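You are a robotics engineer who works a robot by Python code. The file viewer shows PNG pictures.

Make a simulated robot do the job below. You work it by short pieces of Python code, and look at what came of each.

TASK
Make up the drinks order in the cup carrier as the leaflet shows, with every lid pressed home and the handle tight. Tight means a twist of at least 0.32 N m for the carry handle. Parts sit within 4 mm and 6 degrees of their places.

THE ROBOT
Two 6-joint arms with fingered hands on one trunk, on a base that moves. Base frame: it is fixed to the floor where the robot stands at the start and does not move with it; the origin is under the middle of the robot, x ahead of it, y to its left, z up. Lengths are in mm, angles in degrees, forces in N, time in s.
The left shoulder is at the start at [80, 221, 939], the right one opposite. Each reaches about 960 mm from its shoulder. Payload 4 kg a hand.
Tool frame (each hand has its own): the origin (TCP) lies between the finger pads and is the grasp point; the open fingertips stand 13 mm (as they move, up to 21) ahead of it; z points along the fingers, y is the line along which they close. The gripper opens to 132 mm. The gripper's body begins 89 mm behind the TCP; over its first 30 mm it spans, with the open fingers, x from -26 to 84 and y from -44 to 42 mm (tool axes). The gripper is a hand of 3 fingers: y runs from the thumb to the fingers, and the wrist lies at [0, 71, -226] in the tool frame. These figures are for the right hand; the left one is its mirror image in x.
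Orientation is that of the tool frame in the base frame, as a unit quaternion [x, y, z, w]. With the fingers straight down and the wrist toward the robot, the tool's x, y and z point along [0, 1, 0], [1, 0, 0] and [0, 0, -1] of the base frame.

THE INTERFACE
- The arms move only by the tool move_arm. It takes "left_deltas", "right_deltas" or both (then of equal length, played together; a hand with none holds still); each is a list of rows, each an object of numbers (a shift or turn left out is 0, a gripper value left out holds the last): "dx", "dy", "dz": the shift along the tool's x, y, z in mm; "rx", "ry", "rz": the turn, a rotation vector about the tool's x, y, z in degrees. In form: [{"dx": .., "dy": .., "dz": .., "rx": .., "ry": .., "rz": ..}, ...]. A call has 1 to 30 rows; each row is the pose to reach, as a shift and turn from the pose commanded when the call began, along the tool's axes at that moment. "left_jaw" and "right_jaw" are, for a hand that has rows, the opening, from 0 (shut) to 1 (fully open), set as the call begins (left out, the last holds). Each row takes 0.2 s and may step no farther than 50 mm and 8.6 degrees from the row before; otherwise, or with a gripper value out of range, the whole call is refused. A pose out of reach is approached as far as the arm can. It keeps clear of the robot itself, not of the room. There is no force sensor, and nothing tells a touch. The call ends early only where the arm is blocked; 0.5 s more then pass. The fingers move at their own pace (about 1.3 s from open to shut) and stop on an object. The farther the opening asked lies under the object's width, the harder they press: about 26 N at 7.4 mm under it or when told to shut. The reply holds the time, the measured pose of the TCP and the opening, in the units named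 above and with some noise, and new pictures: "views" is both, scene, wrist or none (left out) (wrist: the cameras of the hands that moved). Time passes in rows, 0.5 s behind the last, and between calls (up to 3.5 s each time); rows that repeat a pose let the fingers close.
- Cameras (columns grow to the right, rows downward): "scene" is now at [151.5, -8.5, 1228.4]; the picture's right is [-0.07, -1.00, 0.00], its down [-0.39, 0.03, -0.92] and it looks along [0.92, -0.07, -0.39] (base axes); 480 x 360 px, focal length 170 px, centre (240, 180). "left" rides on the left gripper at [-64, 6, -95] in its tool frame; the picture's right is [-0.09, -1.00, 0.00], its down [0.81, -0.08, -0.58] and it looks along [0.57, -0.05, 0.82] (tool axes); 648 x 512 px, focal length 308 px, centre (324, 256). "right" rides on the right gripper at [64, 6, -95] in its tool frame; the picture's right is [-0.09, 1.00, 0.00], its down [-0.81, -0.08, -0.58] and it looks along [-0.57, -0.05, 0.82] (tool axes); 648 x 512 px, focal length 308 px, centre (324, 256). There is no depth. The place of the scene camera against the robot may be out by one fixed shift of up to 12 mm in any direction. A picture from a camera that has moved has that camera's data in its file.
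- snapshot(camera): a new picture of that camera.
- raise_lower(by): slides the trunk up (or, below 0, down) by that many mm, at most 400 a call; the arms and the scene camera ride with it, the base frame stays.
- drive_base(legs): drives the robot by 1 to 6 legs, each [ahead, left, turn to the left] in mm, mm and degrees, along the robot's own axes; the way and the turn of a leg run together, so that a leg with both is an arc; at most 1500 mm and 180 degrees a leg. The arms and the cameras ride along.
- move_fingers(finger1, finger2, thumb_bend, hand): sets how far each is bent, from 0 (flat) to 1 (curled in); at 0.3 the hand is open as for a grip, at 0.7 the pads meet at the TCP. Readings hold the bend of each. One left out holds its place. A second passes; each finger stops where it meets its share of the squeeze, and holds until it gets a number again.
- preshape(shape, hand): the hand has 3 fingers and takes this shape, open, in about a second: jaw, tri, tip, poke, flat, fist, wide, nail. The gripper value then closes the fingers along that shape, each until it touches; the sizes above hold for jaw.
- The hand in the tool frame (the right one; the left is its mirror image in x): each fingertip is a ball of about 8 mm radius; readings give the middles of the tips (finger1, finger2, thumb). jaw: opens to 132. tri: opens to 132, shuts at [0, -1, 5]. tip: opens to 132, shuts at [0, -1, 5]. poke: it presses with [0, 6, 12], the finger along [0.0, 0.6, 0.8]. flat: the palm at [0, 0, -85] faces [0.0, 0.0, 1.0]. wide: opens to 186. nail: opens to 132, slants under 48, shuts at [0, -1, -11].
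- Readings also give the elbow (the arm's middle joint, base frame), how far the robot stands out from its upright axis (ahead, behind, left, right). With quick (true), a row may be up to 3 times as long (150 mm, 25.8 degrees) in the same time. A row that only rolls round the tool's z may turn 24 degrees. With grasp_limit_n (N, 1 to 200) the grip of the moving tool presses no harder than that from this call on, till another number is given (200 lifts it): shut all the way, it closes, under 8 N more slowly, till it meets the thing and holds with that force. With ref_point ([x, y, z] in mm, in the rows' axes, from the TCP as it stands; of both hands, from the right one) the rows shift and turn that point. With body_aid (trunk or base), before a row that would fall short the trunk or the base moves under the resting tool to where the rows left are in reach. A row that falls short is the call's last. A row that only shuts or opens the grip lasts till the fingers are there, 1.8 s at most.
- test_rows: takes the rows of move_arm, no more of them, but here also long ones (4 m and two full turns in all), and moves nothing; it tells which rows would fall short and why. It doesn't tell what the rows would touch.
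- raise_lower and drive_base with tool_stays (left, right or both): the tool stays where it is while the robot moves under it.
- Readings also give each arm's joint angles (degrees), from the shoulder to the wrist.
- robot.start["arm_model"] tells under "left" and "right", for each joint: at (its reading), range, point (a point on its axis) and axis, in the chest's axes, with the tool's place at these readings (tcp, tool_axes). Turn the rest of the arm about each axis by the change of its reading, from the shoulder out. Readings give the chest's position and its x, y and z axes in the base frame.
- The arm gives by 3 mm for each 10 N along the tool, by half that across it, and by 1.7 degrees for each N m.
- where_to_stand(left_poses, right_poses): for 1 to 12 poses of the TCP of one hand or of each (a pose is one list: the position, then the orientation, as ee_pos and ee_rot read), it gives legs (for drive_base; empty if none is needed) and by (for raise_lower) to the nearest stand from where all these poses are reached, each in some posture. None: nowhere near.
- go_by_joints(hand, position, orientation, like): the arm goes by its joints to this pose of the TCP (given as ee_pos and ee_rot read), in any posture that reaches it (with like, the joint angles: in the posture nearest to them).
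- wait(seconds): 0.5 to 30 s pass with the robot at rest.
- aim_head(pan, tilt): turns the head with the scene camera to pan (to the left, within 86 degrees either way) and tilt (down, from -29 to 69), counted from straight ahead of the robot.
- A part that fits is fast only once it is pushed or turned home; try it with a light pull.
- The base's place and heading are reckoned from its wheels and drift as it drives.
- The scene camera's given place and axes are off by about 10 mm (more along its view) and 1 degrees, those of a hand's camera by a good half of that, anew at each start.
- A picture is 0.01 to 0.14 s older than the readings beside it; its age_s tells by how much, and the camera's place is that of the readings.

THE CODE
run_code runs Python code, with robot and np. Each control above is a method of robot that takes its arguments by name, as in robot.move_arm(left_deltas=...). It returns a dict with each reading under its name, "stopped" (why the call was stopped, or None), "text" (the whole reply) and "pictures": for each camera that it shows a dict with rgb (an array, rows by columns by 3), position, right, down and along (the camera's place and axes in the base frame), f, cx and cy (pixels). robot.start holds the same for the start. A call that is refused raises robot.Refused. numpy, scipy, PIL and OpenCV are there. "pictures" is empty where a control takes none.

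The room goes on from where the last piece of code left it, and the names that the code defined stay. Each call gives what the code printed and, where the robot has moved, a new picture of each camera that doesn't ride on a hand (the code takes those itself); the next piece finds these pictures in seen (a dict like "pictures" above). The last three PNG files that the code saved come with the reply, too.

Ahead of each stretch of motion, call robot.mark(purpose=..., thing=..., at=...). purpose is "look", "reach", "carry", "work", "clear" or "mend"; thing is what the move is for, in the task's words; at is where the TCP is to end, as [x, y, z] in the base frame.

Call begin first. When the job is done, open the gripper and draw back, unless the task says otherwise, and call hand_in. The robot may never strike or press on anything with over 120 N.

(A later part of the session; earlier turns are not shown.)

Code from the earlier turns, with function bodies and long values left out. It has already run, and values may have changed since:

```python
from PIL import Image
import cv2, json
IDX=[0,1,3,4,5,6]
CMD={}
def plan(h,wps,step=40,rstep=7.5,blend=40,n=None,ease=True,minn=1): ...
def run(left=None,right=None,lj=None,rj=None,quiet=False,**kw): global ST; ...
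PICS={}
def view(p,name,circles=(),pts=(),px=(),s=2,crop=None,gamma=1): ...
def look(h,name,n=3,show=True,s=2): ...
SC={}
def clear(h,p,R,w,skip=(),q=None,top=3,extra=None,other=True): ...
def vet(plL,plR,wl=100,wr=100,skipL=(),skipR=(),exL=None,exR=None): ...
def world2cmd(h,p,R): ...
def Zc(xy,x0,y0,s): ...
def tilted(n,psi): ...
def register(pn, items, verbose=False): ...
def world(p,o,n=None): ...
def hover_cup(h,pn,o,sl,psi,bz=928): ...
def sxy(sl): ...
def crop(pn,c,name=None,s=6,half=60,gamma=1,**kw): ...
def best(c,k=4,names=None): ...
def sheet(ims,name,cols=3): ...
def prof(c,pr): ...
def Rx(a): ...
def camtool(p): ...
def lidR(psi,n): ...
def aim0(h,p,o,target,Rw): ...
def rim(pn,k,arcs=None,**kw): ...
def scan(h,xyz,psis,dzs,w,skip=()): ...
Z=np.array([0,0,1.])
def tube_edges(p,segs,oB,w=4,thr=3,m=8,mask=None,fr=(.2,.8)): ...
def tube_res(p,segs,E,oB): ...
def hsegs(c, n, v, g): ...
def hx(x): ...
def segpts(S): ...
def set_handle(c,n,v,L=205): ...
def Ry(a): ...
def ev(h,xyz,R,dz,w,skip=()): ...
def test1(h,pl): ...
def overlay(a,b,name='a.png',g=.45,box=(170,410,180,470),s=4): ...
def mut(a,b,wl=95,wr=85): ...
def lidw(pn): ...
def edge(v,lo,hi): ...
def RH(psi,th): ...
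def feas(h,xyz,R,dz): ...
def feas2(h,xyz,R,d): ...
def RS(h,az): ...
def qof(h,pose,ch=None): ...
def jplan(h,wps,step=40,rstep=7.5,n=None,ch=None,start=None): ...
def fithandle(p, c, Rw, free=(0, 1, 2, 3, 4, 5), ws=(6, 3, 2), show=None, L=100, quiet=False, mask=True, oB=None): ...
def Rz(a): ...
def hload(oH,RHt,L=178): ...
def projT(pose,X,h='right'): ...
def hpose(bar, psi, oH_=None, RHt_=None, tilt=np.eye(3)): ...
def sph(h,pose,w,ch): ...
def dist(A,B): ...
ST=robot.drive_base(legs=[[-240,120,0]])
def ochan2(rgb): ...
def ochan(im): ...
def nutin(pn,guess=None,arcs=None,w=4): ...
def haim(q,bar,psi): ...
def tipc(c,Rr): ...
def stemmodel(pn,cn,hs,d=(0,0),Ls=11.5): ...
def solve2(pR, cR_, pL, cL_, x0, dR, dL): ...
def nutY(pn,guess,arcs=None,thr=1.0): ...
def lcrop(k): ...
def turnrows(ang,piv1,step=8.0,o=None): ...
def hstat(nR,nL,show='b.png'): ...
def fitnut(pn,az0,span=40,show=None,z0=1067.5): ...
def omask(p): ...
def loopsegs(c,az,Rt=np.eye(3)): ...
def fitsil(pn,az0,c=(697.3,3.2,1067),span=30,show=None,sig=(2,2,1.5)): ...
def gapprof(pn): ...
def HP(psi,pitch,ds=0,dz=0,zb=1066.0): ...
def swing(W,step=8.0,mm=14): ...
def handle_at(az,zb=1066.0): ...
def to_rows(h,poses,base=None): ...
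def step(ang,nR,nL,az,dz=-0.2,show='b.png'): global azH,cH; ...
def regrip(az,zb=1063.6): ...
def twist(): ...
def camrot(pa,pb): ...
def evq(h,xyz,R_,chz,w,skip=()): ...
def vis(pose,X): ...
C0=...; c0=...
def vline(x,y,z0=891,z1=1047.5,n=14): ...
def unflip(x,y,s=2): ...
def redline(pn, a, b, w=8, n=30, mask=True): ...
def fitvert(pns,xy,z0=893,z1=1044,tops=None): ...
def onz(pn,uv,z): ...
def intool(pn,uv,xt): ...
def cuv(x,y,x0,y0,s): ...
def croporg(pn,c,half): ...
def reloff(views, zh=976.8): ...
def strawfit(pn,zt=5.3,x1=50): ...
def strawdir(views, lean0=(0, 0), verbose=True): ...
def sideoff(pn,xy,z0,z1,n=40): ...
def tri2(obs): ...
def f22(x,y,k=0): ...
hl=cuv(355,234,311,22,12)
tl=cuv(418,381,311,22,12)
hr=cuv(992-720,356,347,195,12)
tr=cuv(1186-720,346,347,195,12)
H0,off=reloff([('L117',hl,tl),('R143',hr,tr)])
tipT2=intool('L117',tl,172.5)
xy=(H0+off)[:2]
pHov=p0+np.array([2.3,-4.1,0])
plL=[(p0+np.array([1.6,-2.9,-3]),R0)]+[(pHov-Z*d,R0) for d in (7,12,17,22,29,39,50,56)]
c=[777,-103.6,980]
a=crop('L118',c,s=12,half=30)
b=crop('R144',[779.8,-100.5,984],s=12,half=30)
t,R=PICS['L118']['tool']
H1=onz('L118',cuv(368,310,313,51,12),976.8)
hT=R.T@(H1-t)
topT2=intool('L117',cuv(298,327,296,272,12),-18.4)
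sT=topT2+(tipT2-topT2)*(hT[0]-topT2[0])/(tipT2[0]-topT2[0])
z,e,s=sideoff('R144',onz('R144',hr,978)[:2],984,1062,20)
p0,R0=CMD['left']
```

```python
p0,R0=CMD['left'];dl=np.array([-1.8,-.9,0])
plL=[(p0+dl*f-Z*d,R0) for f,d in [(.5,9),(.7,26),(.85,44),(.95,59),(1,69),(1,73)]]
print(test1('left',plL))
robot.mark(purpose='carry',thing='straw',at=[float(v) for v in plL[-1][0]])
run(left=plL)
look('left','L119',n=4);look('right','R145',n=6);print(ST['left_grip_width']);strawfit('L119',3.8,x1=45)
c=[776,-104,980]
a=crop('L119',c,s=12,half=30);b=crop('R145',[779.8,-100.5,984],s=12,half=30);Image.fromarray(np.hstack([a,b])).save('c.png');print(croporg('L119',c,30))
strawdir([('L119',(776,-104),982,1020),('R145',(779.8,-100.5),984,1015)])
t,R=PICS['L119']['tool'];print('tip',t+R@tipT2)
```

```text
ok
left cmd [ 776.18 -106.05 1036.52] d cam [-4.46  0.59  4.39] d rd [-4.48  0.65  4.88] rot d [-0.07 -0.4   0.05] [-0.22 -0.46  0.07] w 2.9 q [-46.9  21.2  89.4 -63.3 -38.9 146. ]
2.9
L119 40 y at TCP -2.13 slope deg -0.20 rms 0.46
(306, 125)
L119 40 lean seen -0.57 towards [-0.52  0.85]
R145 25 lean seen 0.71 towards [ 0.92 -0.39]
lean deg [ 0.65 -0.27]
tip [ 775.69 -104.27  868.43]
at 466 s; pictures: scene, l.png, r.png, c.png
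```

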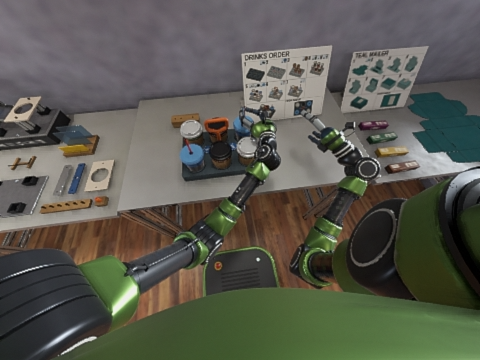

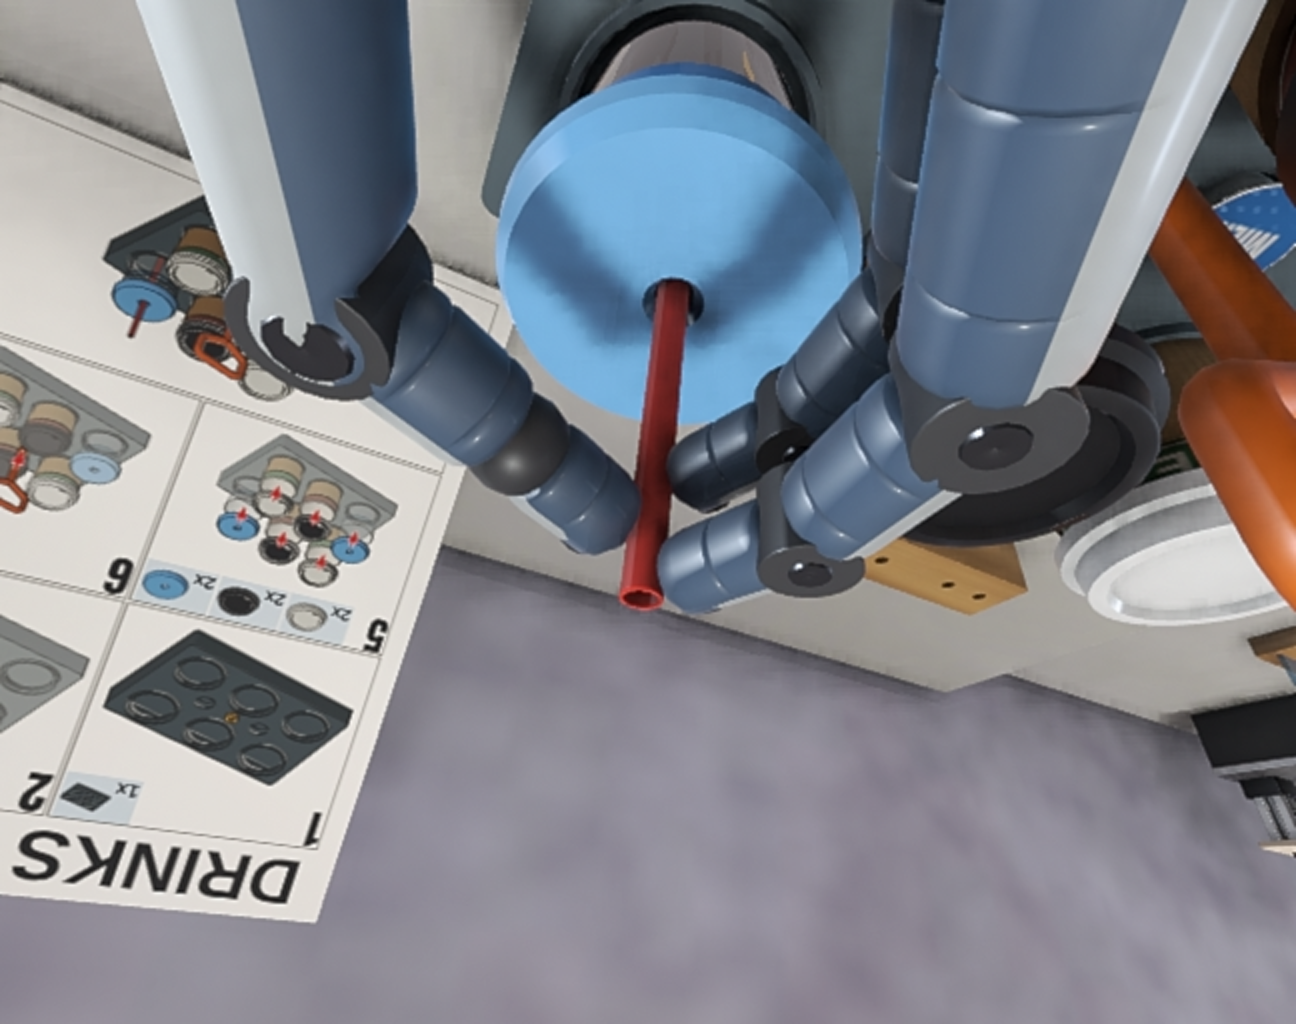

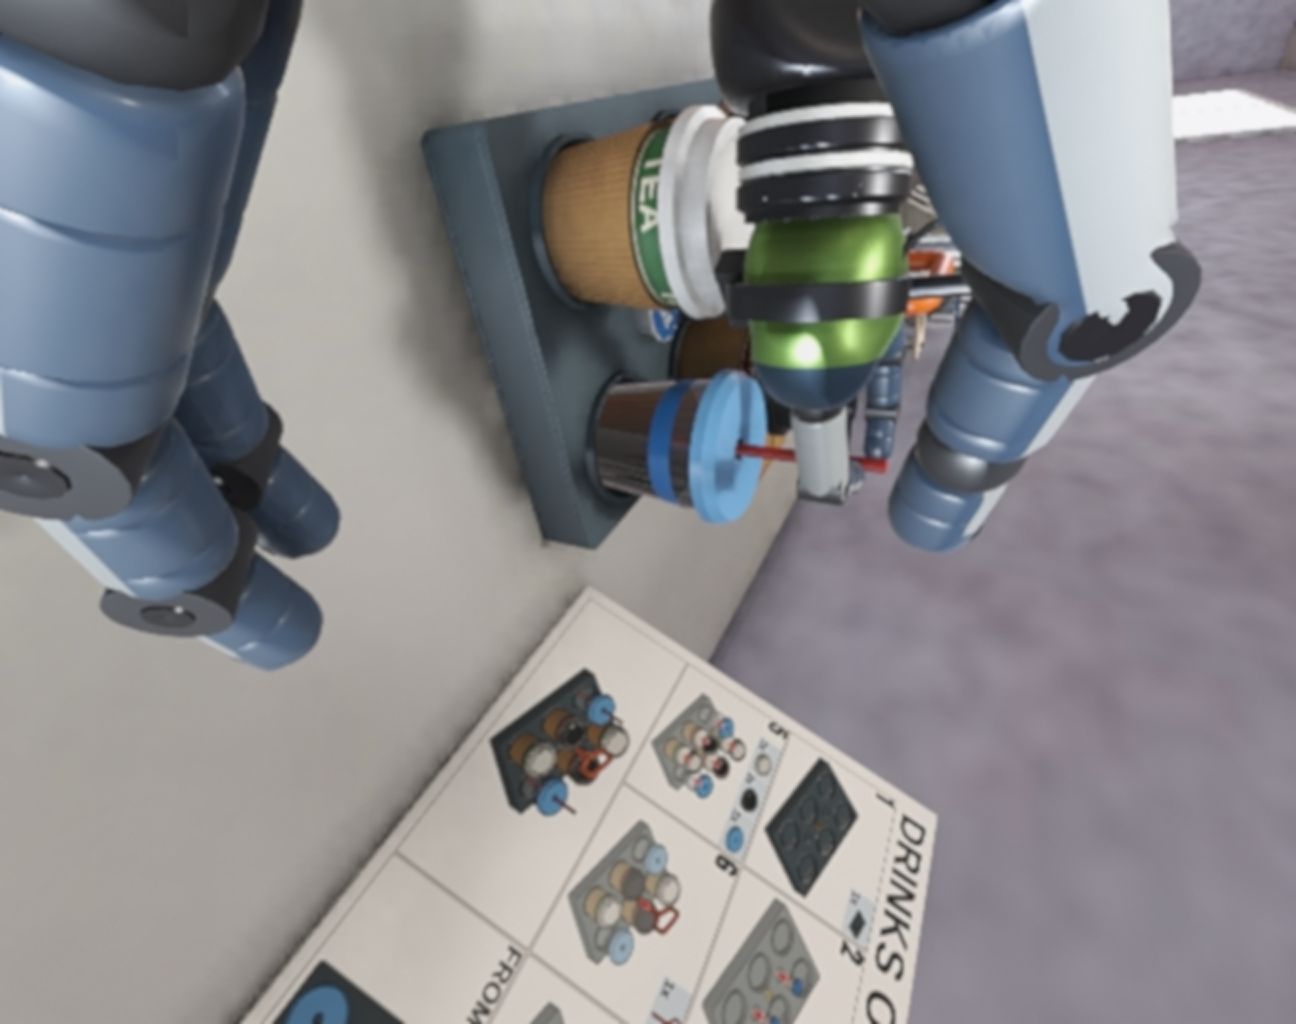

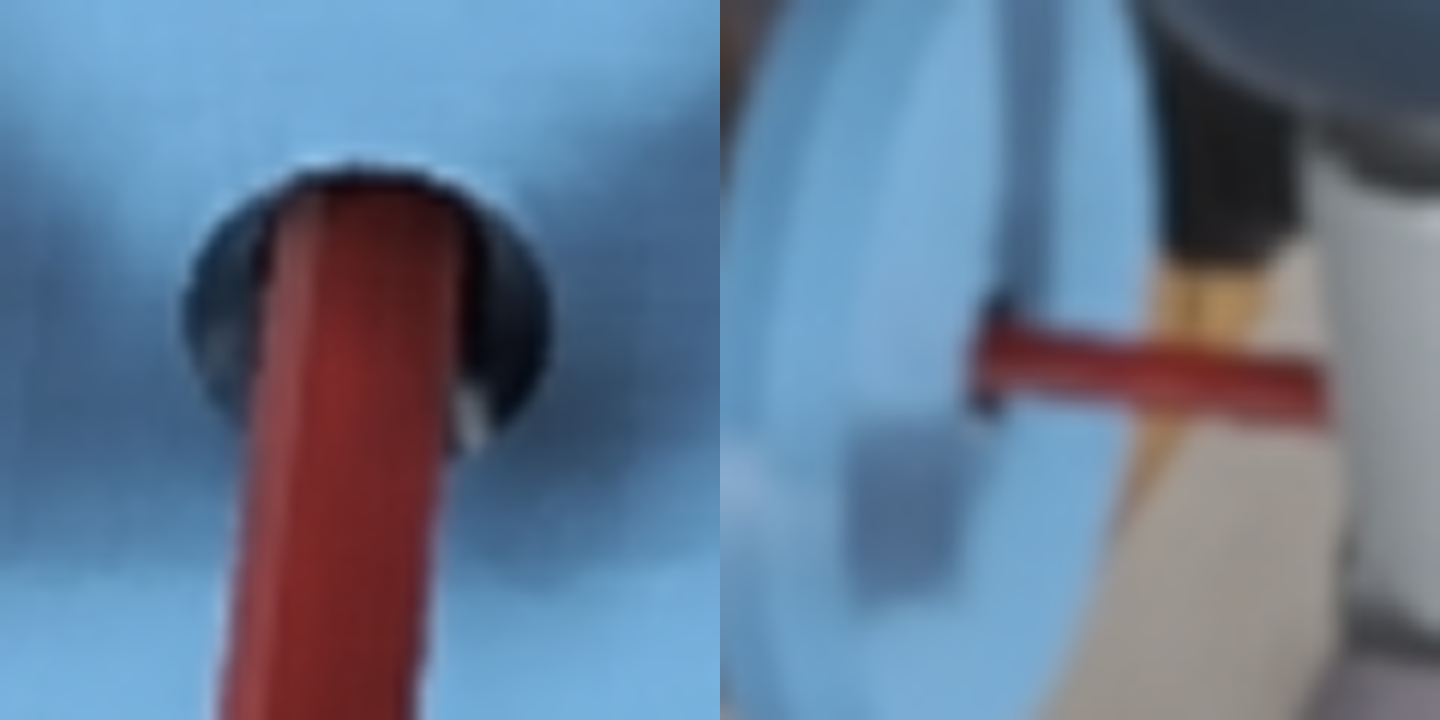

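```python
p0,R0=CMD['left'];d=np.array([-.2,.3,0])
robot.mark(purpose='carry',thing='straw',at=[float(v) for v in p0+d-Z*5])
run(left=[(p0+d-Z*3.5,R0),(p0+d-Z*5,R0)])
look('left','L120',n=3,show=False);k=strawfit('L120',3.8,x1=45);t,R=PICS['L120']['tool'];print('tip',t+R@tipT2,ST['left_grip_width'])
strawdir([('L120',(776,-104),982,1020)])
a=crop('L119',PICS['L119']['tool'][0]+PICS['L119']['tool'][1]@[20,0,0],s=4,half=110);b=crop('L120',t+R@[20,0,0],s=4,half=110);Image.fromarray(np.hstack([a,b])).save('c.png')
```

```text
left cmd [ 775.98 -105.75 1031.52] d cam [-4.39  0.81  3.65] d rd [-4.18  0.55  4.48] rot d [-0.14 -0.28  0.04] [-0.22 -0.46  0.07] w 2.9 q [-46.9  21.   88.8 -64.1 -38.6 146.9]
L120 40 y at TCP -2.14 slope deg -0.16 rms 0.46
tip [ 775.19 -103.95  862.68] 2.9
L120 36 lean seen 0.53 towards [ 0.52 -0.85]
at 466 s; pictures: scene, c.png
```

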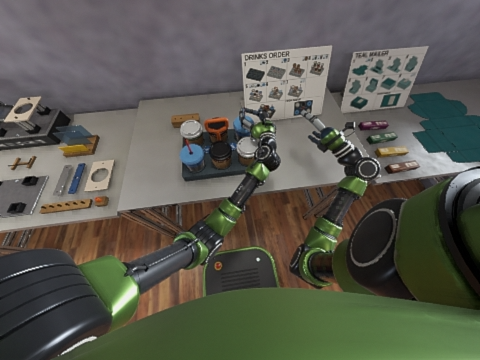

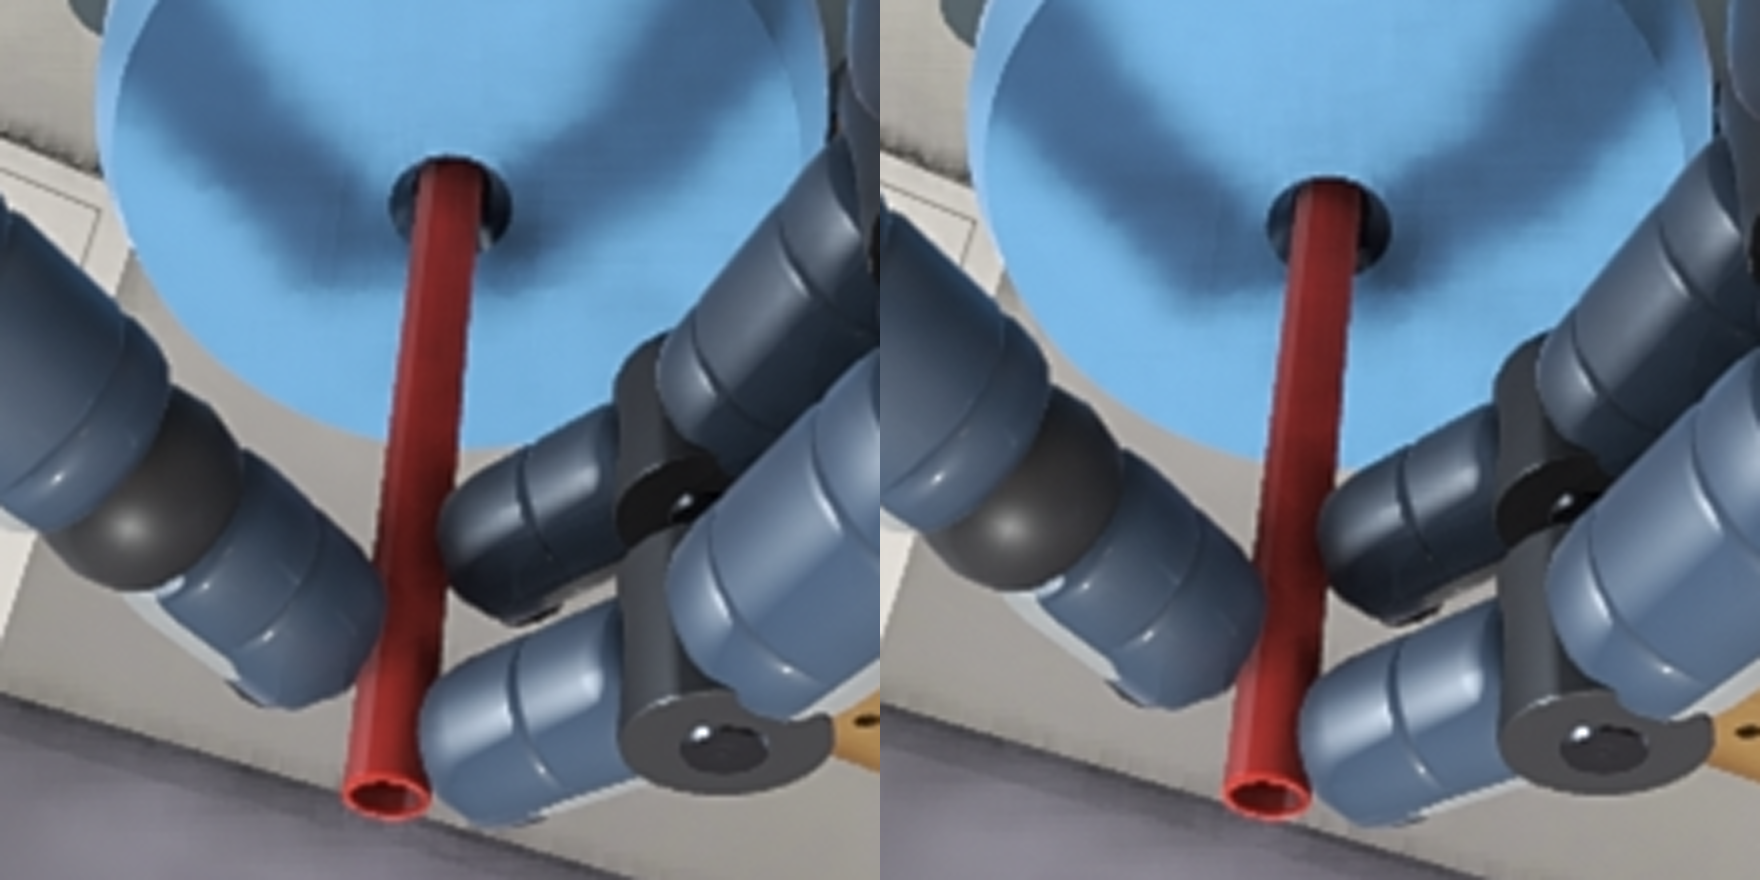

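```python
robot.mark(purpose='clear',thing='straw',at=[float(v) for v in CMD['left'][0]])
run(left=[CMD['left']],lj=0.2)
look('left','L121',n=4);look('right','R146',n=6,show=False)
strawdir([('L121',(776,-104),982,1048),('R146',(779.8,-100.5),984,1015)])
for nm in ('R145','R146'):
    z,e,s=sideoff(nm,(779.8,-100.5),982,1058,30);print(np.round(z),np.round(e,1),'slope',np.degrees(np.polyfit(z,e,1)[0]))
t,R=PICS['L121']['tool']
a=crop('L120',t+R@[20,0,0],s=4,half=110);b=crop('L121',t+R@[20,0,0],s=4,half=110);Image.fromarray(np.hstack([a,b])).save('c.png')
a=crop('R145',[779.8,-100.5,1015],s=8,half=50);b=crop('R146',[779.8,-100.5,1015],s=8,half=50);Image.fromarray(np.hstack([a,b])).save('b.png')
```

```text
left cmd [ 775.98 -105.75 1031.52] d cam [-4.37  0.76  3.73] d rd [-4.28  0.55  4.58] rot d [-0.18 -0.28  0.03] [-0.22 -0.46  0.07] w 24.1 q [-46.9  21.   88.8 -64.1 -38.6 146.9]
L121 40 lean seen 0.14 towards [-0.53  0.85]
R146 14 lean seen 5.76 towards [-0.93  0.36]
lean deg [-7.99 -4.81]
[ 990.  992.  995.  998. 1000. 1003. 1006. 1048. 1050. 1053. 1055. 1058.] [ 0.5  0.2 -0.3 -0.4  0.1  0.5  0.5 -0.3  0.1  0.3  0.4  0.4] slope 0.0938575275612453
[ 990.  993.  995.  998. 1034. 1037. 1040. 1042. 1045. 1048. 1050. 1053.] [2.1 2.  1.7 1.2 1.6 1.9 2.  1.8 1.9 1.8 1.6 1.7] slope 0.00944145512769652
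at 468 s; pictures: scene, l.png, c.png, b.png
```

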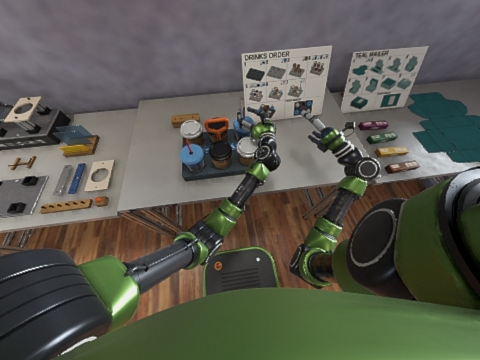

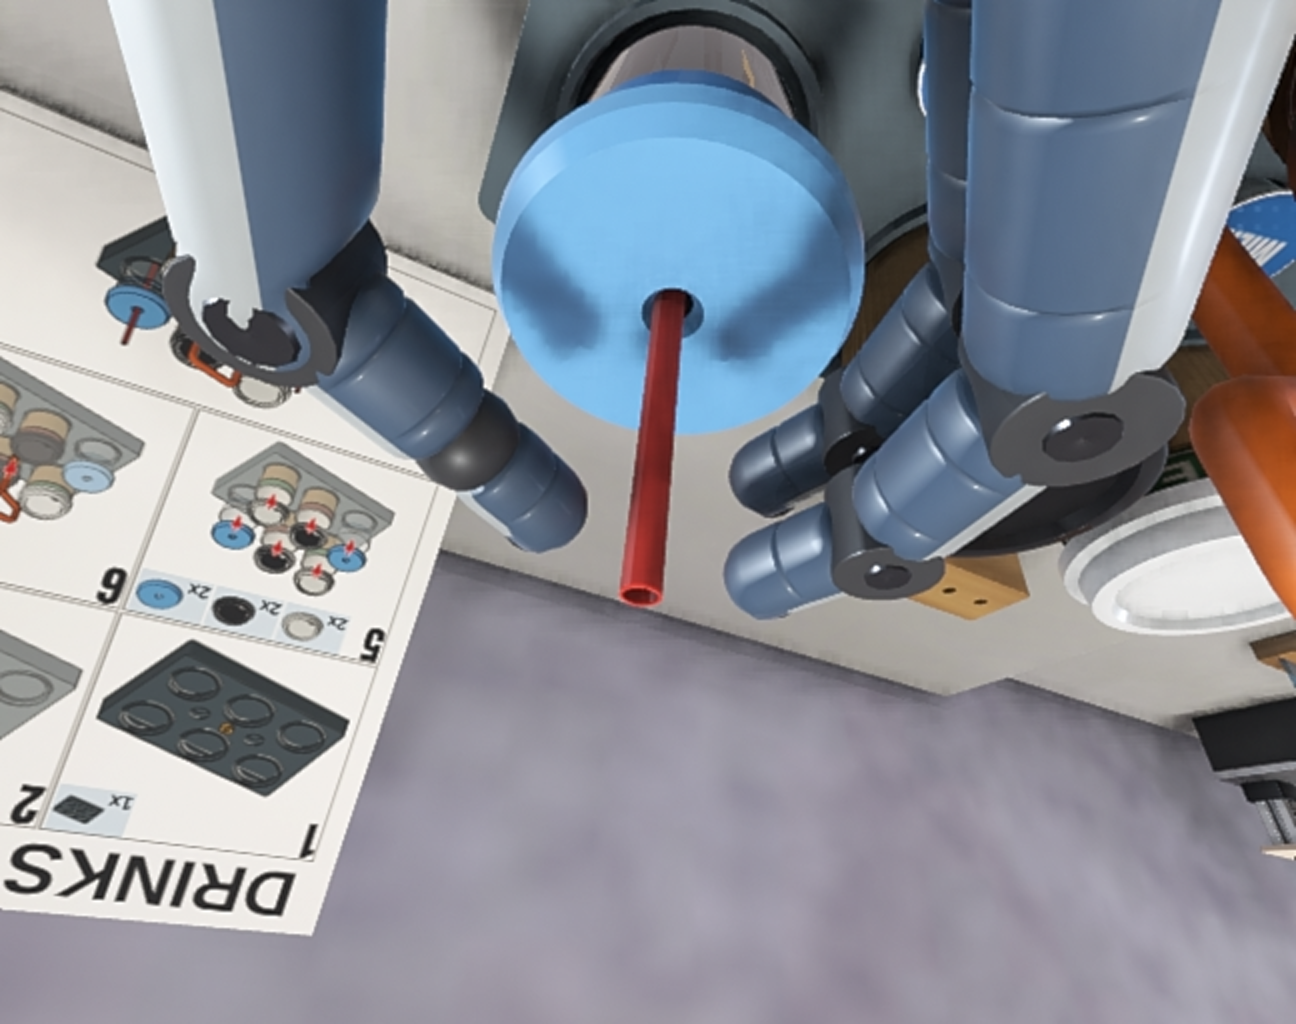

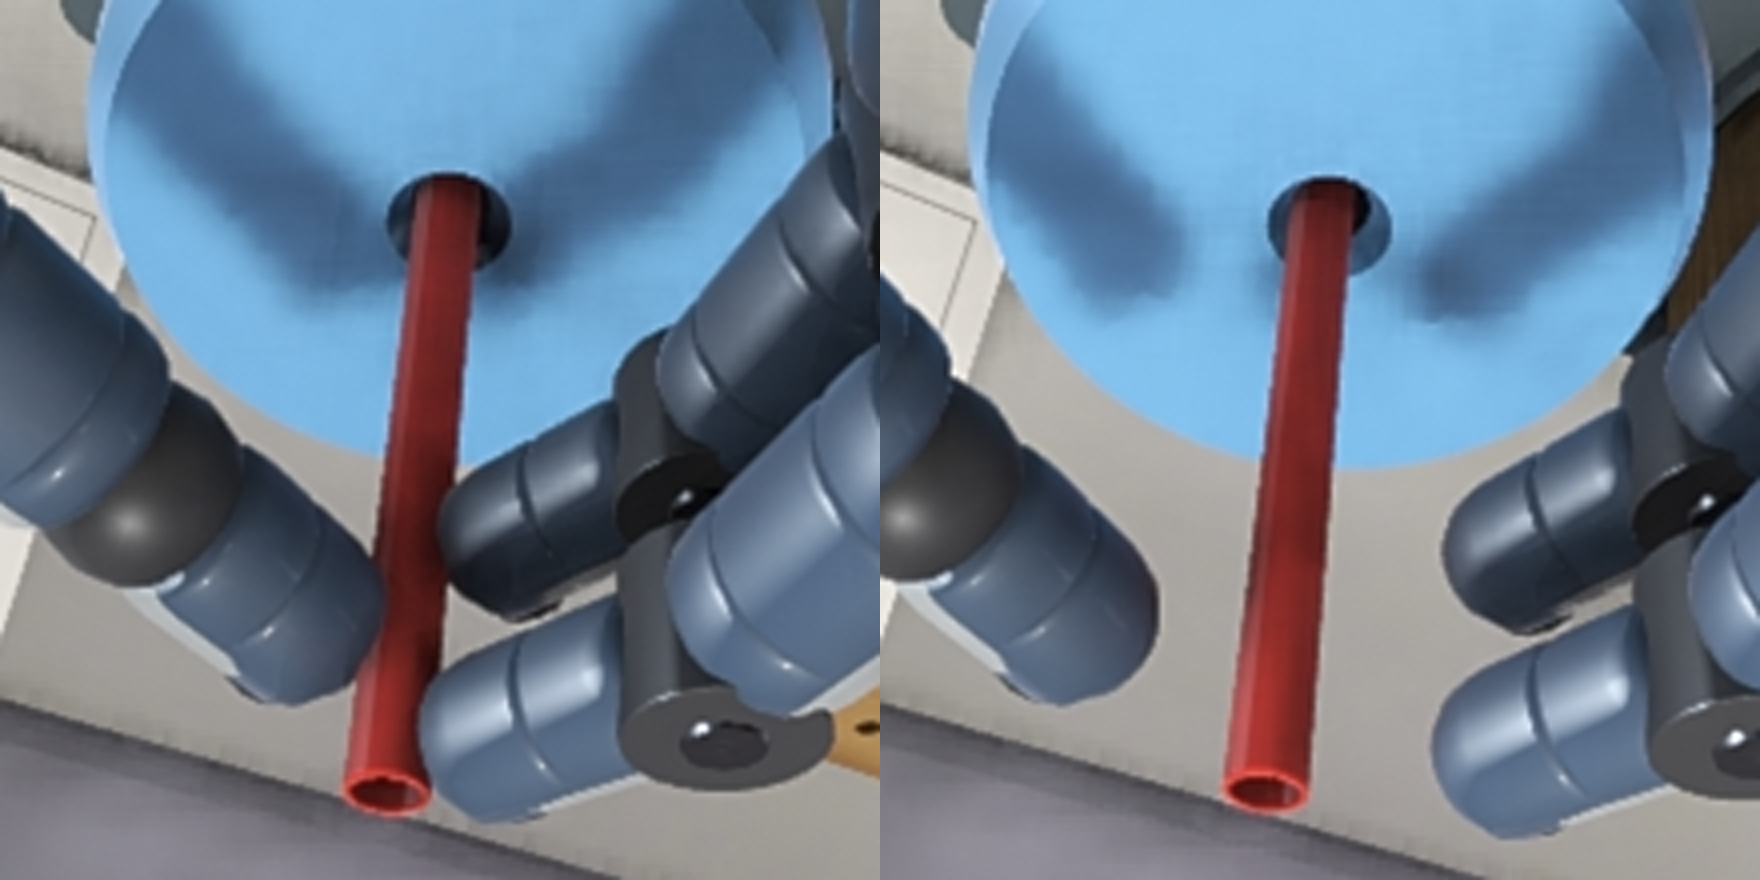

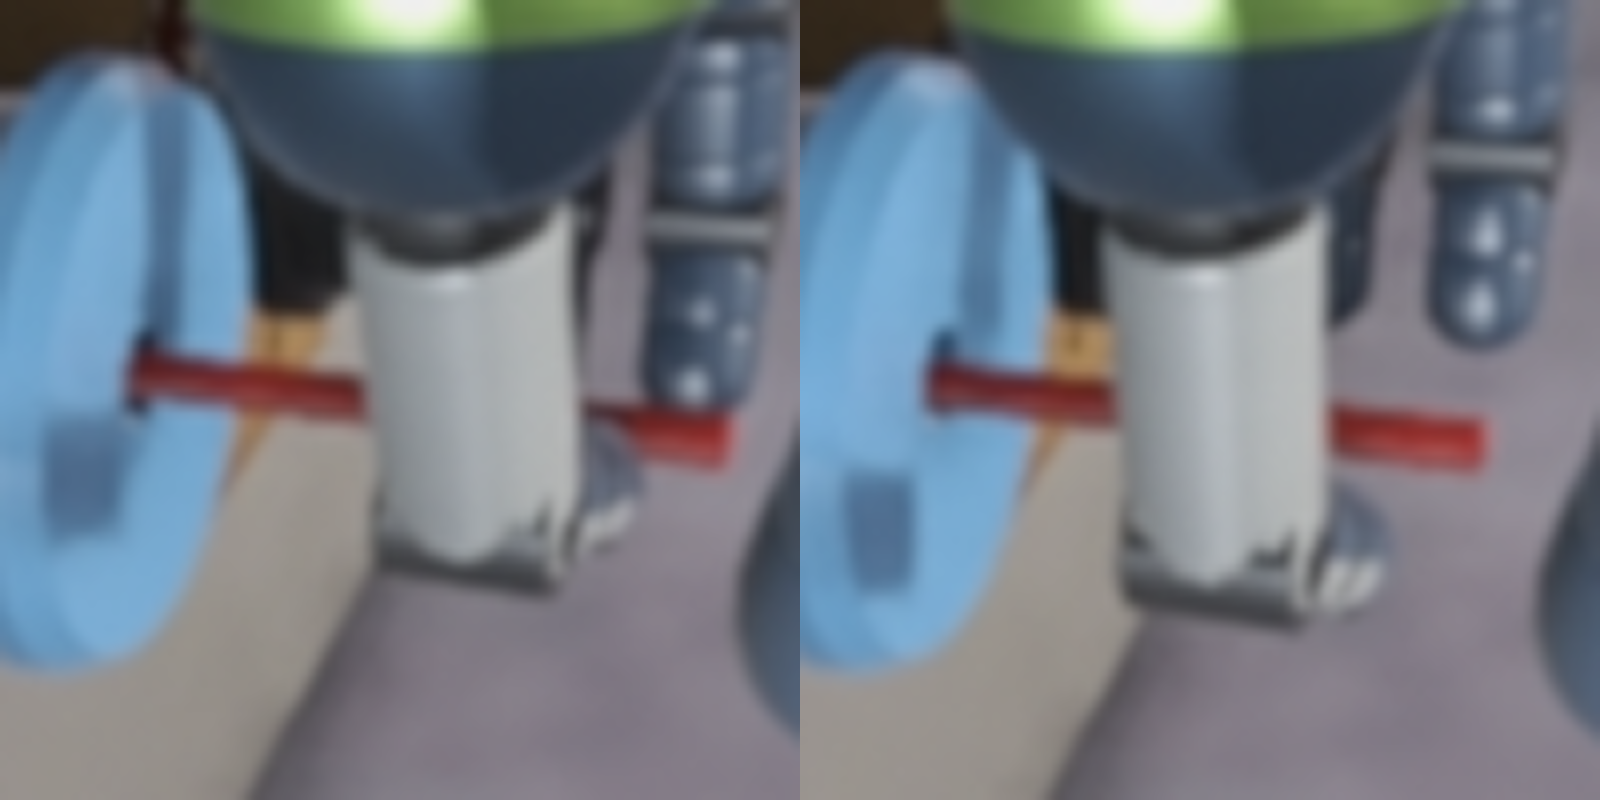

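```python
SC['st2']=('cap',np.array([777.5,-102.5,977.]),np.array([777.5,-102.5,1052.]),4.5)
p0,R0=CMD['left'];pend=np.array([560,90,1200.])
W=[(p0-R0[:,2]*22+Z*45,R0),(np.array([715,-95,1175.]),RS('left',28)),(pend,RS('left',-12))]
plL=plan('left',W,step=42,blend=35)
for p,R in plL: print(np.round(p),np.round(qof('left',(p,R),(c0,C0))[IDX]),clear('left',p+[-2,2,3],R,75,('table',),q=qof('left',(p,R),(c0,C0)),top=3))
print(vet(plL,None,75,113))
```

```text
[ 769. -111. 1048.] [-47.  22.  89. -62. -40. 145.] [(25.7, 'lFR', 'palm'), (28.0, 'hl1', 'fingerM'), (28.4, 'hl0', 'fingerM')]
[ 756. -115. 1080.] [-48.  22.  95. -57. -43. 138.] [(28.6, 'hl0', 'fingerT'), (28.6, 'hl1', 'fingerT'), (42.3, 'st2', 'thumbT')]
[ 740. -109. 1118.] [-48.  21. 103. -48. -46. 127.] [(41.0, 'hl0', 'fingerT'), (41.0, 'hl1', 'fingerT'), (67.5, 'st2', 'thumbT')]
[ 724.  -99. 1154.] [-48.  20. 112. -39. -50. 118.] [(69.6, 'hl0', 'fingerT'), (69.6, 'hl1', 'fingerT'), (101.1, 'st2', 'thumbT')]
[ 699.  -76. 1177.] [-45.  16. 123. -26. -52. 107.] [(91.9, 'hl0', 'fingerT'), (92.2, 'hl1', 'fingerT'), (113.8, 'hl2', 'fingerT')]
[ 673.  -45. 1182.] [-40.  10. 133. -11. -54.  96.] [(100.4, 'hl0', 'fingerT'), (105.8, 'hl2', 'fingerT'), (108.9, 'hl1', 'fingerT')]
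[ 647.  -14. 1186.] [-32.   5. 142.   7. -57.  86.] [(109.6, 'hl0', 'fingerT'), (109.6, 'hl2', 'fingerT'), (121.3, 'hl1', 'thumbT')]
ik err 8.346255125485667 [-22.  -0.   0. 147.  27. -59.  75.]
ik err 8.346255125485667 [-22.  -0.   0. 147.  27. -59.  75.]
[ 621.   18. 1190.] [-22.  -0. 147.  27. -59.  75.] [(120.3, 'st1', 'fingerM'), (124.3, 'hl0', 'fingerT'), (124.3, 'hl2', 'fingerT')]
ik err 27.8888117715518 [ -6.  -3.   0. 147.  57. -65.  59.]
ik err 27.8888117715518 [ -6.  -3.   0. 147.  57. -65.  59.]
[ 594.   49. 1194.] [ -6.  -3. 147.  57. -65.  59.] [(122.0, 'st1', 'fingerT'), (146.7, 'hl0', 'fingerT'), (146.7, 'hl2', 'fingerT')]
ik err 31.019360439055 [  8.  -2.   0. 147.  76. -77.  55.]
ik err 31.019360439055 [  8.  -2.   0. 147.  76. -77.  55.]
[ 572.   76. 1198.] [  8.  -2. 147.  76. -77.  55.] [(129.1, 'st1', 'fingerT'), (169.6, 'hl0', 'fingerT'), (169.6, 'hl2', 'fingerT')]
ik err 29.14012160360781 [ 14.  -1.   0. 147.  83. -83.  55.]
ik err 29.14012160360781 [ 14.  -1.   0. 147.  83. -83.  55.]
[ 560.   90. 1200.] [ 14.  -1. 147.  83. -83.  55.] [(135.4, 'st1', 'fingerT'), (181.3, 'hl0', 'thumbT'), (181.3, 'hl2', 'thumbT')]
left rows 11 worst err 31.0 min margin 0.0
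left clearance [(23.7, 'lFR', 'palm', 0), (30.5, 'hl0', 'fingerT', 1), (30.5, 'hl1', 'fingerT', 1), (31.4, 'st2', 'fingerT', 0)]
between arms (np.float64(73.0), 1)
left hand would fall short: row 8, 9, 10, 11 (row 8: joint 3 at its end (1 is at the shoulder); short by 22.0 mm and 3.0 degrees; the last pose is in reach with the trunk moved by 100.0 mm; with body_aid the robot looks for a place from which the rows are in reach)
left fingertips at the last pose, as now bent (base frame): [[564.0, 110.0, 1215.0], [564.0, 110.0, 1191.0], [554.0, 67.0, 1203.0]]
False
at 468 s; pictures: scene
```

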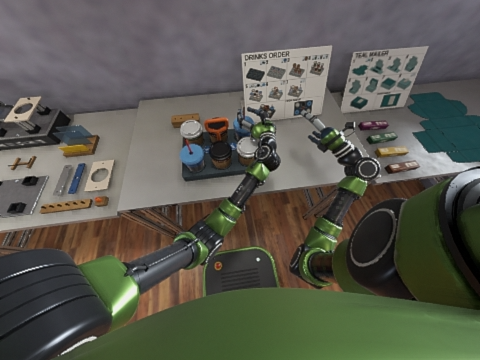

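```python
pend=np.array([610,245,1165.])
W=[(p0-R0[:,2]*18+Z*45,R0),(np.array([735,-90,1168.]),RS('left',29)),(np.array([680,70,1178.]),RS('left',2)),(pend,RS('left',-28))]
plL=plan('left',W,step=44,blend=45)
for p,R in plL: print(np.round(p),np.round(qof('left',(p,R),(c0,C0))[IDX]),clear('left',p+[-2,2,3],R,75,('table',),q=qof('left',(p,R),(c0,C0)),top=2))
ok=vet(plL,None,75,113);print(ok)
```

```text
[ 770. -110. 1049.] [-47.  22.  89. -62. -40. 144.] [(26.6, 'lFR', 'palm'), (27.8, 'hl1', 'fingerM')]
[ 760. -110. 1084.] [-48.  22.  95. -55. -43. 136.] [(26.1, 'hl0', 'fingerM'), (26.1, 'hl1', 'fingerM')]
[ 748. -103. 1124.] [-47.  21. 104. -46. -46. 126.] [(43.3, 'hl0', 'fingerT'), (43.3, 'hl1', 'fingerT')]
[ 734.  -82. 1158.] [-45.  20. 113. -33. -48. 113.] [(70.3, 'hl0', 'fingerT'), (70.3, 'hl1', 'fingerT')]
[ 720.  -45. 1171.] [-39.  15. 124. -15. -50. 100.] [(83.1, 'hl0', 'fingerT'), (89.9, 'hl1', 'fingerT')]
[ 706.   -5. 1173.] [-30.  10. 132.   5. -52.  87.] [(85.6, 'hl0', 'fingerT'), (85.6, 'hl2', 'fingerT')]
[ 692.   35. 1176.] [-19.   7. 137.  26. -56.  75.] [(96.3, 'hl0', 'fingerT'), (96.3, 'hl2', 'fingerT')]
[ 677.   75. 1176.] [ -7.   5. 139.  47. -64.  65.] [(97.0, 'st1', 'palm'), (102.2, 'hl0', 'thumbT')]
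[ 662.  115. 1175.] [  6.   5. 138.  65. -73.  58.] [(101.6, 'st1', 'palm'), (106.9, 'hl0', 'thumbT')]
[ 646.  154. 1172.] [ 17.   7. 135.  80. -83.  53.] [(107.7, 'st1', 'thumbM'), (125.6, 'hl0', 'thumbT')]
[ 631.  194. 1169.] [ 26.  11. 129.  93. -93.  50.] [(114.9, 'st1', 'thumbT'), (154.9, 'hl0', 'thumbT')]
[ 617.  227. 1166.] [  32.   15.  123.  102. -101.   49.] [(130.1, 'st1', 'thumbT'), (185.1, 'hl0', 'thumbT')]
[ 610.  245. 1165.] [  35.   17.  120.  106. -105.   49.] [(141.4, 'st1', 'thumbT'), (191.3, 'lFL', 'thumbT')]
left rows 13 worst err 0.0 min margin 8.0
left clearance [(24.6, 'lFR', 'palm', 0), (27.7, 'hl0', 'fingerM', 1), (27.7, 'hl1', 'fingerM', 1), (31.3, 'st2', 'fingerT', 0)]
between arms (np.float64(75.6), 1)
True
at 468 s; pictures: scene
```

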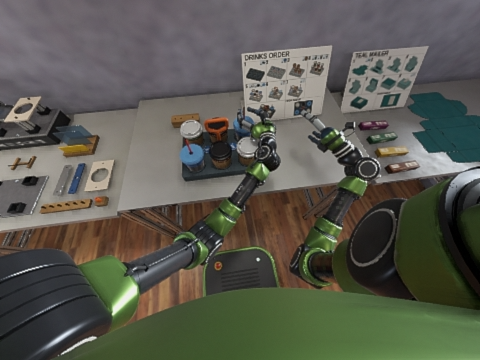

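```python
robot.mark(purpose='clear',thing='straw',at=[float(v) for v in pend])
run(left=plL,lj=0.55)
look('left','L122',n=6);look('right','R147',n=6);look('scene','S11',n=6)
```

```text
left cmd [ 610.  245. 1165.] d cam [-9.21  1.94  3.04] d rd [-8.2  2.9  3.2] rot d [-0.1  -0.39  0.1 ] [-0.04 -0.49  0.08] w 72.5 q [  36.1   16.5  121.   107.3 -104.9   49.3]
at 471 s; pictures: scene, l.png, r.png, s.png
```

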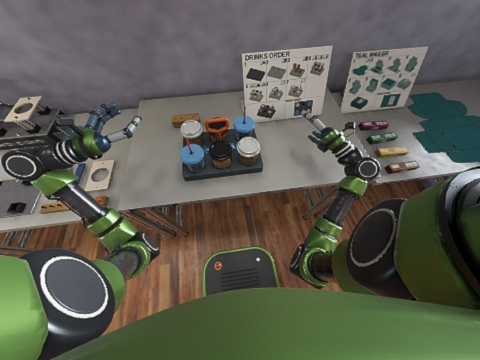

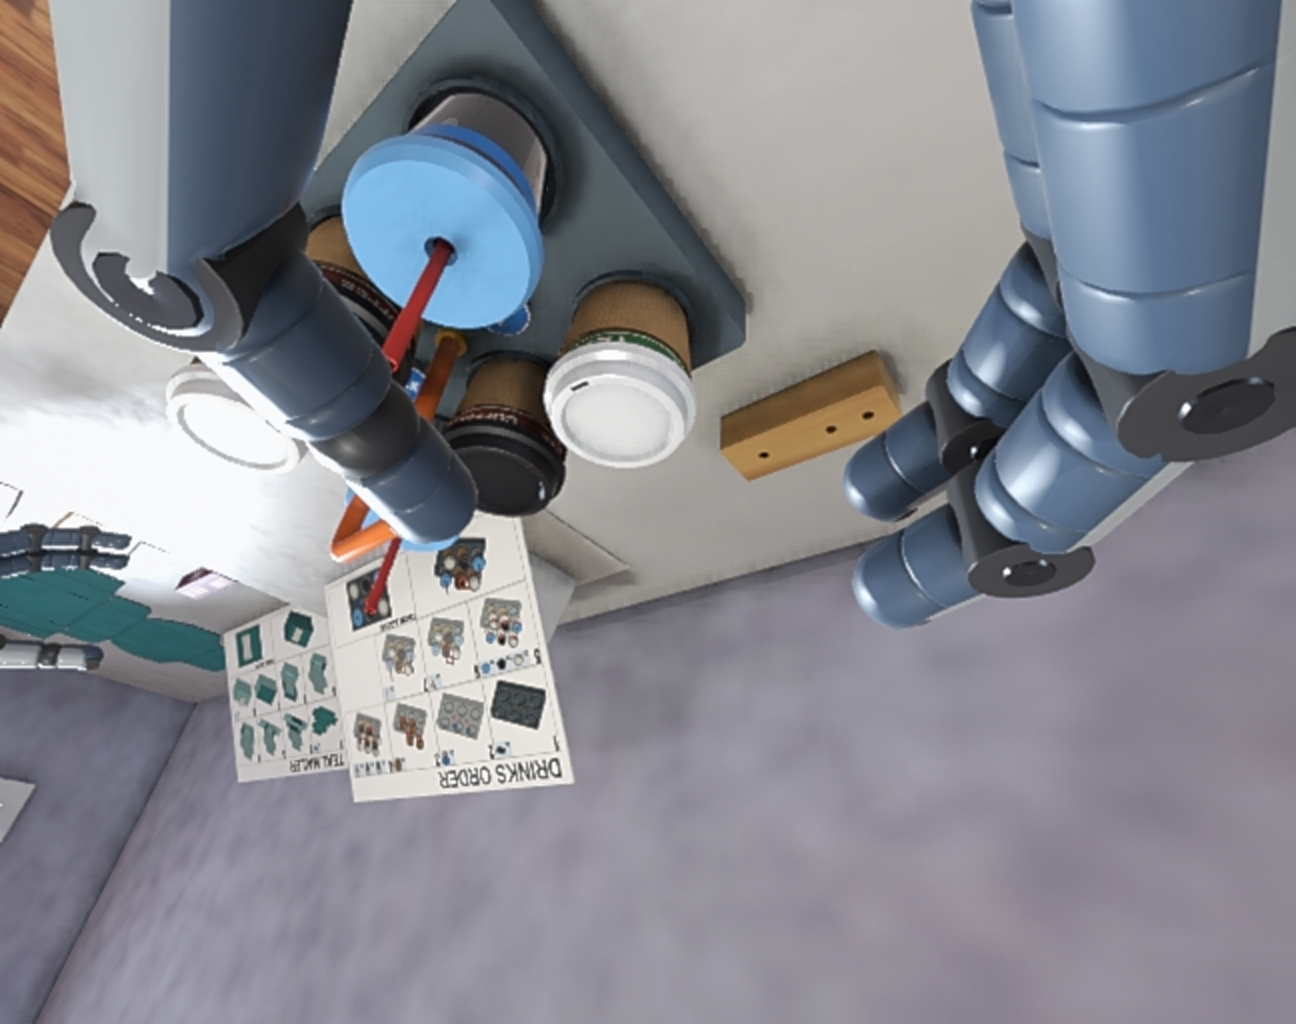

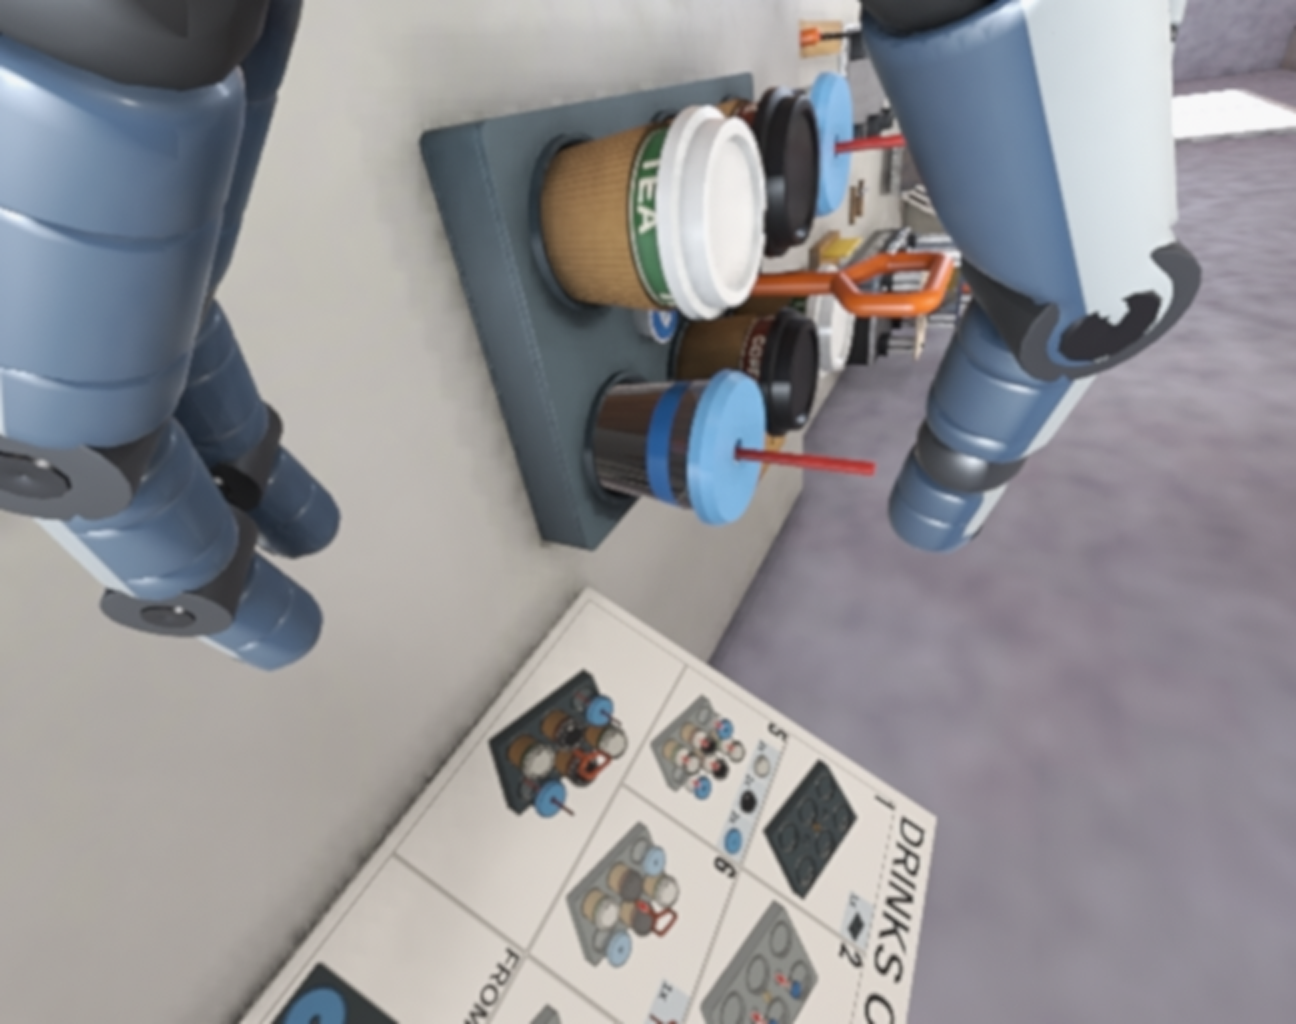

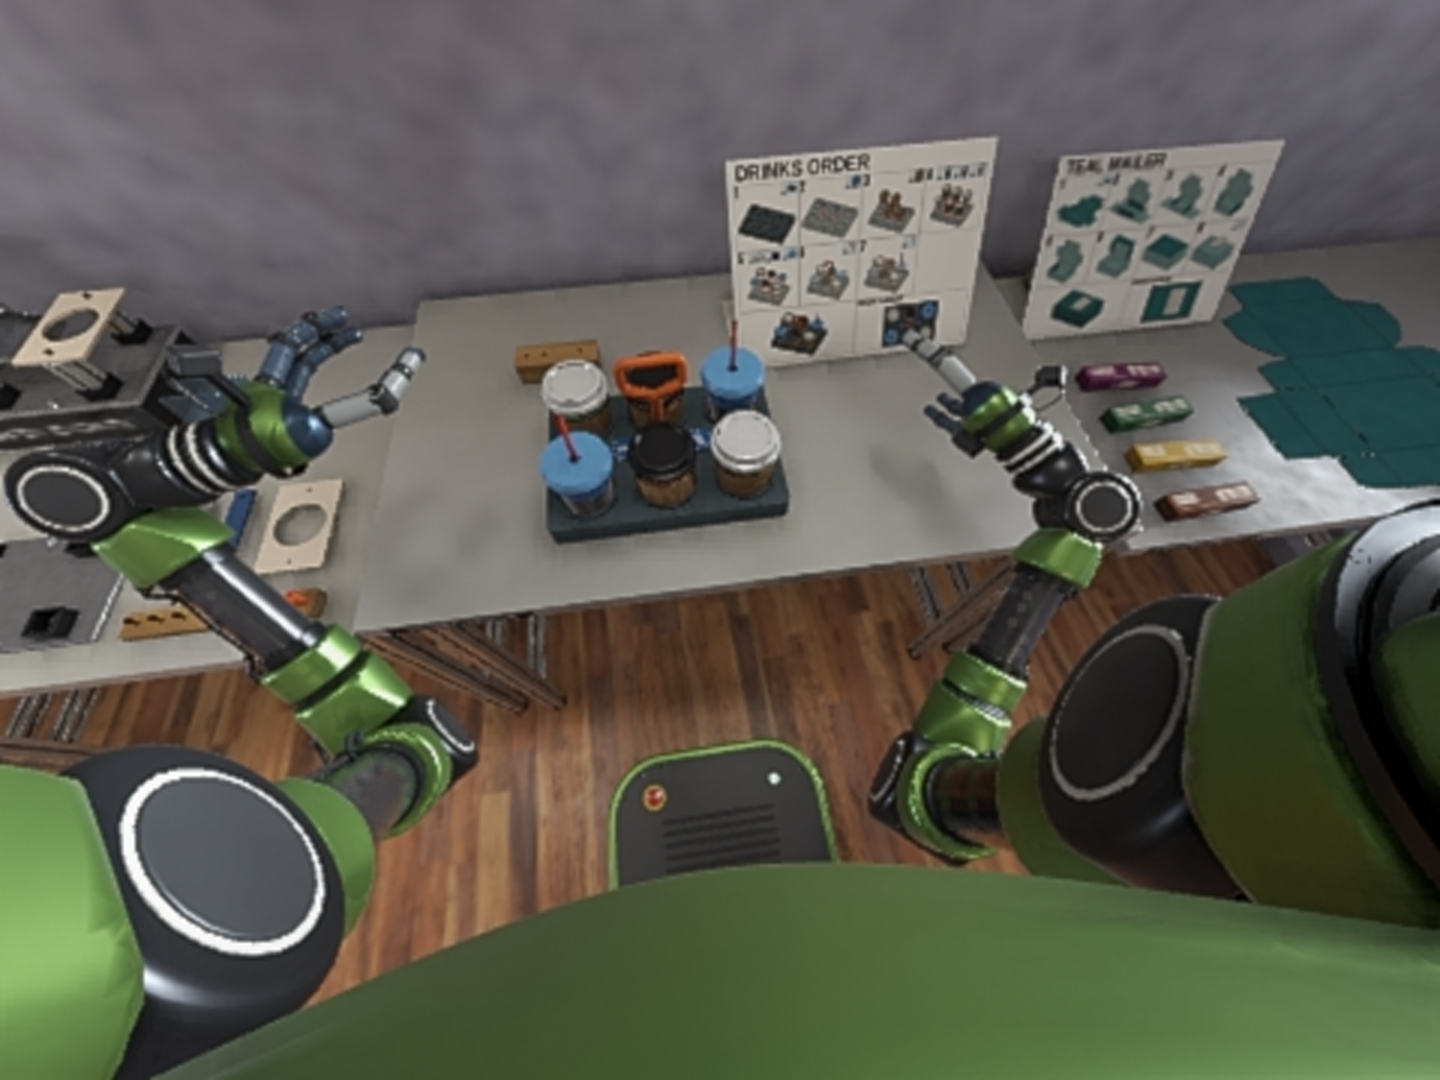

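```python
print('FL');strawdir([('L122',(607,107),984,1046),('L111',(609,107),985,1048)])
print('BR');strawdir([('R147',(781,-101),984,1050),('L121',(776,-104),982,1048)])
strawdir([('L122',(775,-99),1005,1050)])
A=PICS['R138']['rgb'].astype(float);B=PICS['R147']['rgb'].astype(float)
dif=np.clip(np.abs(A-B).max(2)*3,0,255).astype(np.uint8)[::-1,::-1]
Image.fromarray(cv2.resize(np.ascontiguousarray(dif[20:290,200:500]),None,fx=3,fy=3)).save('a.png')
im=view(PICS['L122'],None,crop=(160,255,260,330),s=8)[::-1,::-1];im2=view(PICS['S11'],None,crop=(170,100,270,185),s=8)[:600]
Image.fromarray(np.hstack([im,im2])).save('b.png')
```

```text
FL
L122 26 lean seen 0.23 towards [-0.91 -0.42]
L111 37 lean seen 0.04 towards [0.53 0.85]
lean deg [-0.39  0.3 ]
BR
R147 35 lean seen 0.05 towards [-0.92  0.39]
L121 40 lean seen 0.14 towards [-0.53  0.85]
lean deg [0.02 0.18]
L122 35 lean seen 0.34 towards [0.84 0.54]
at 471 s; pictures: a.png, b.png
```

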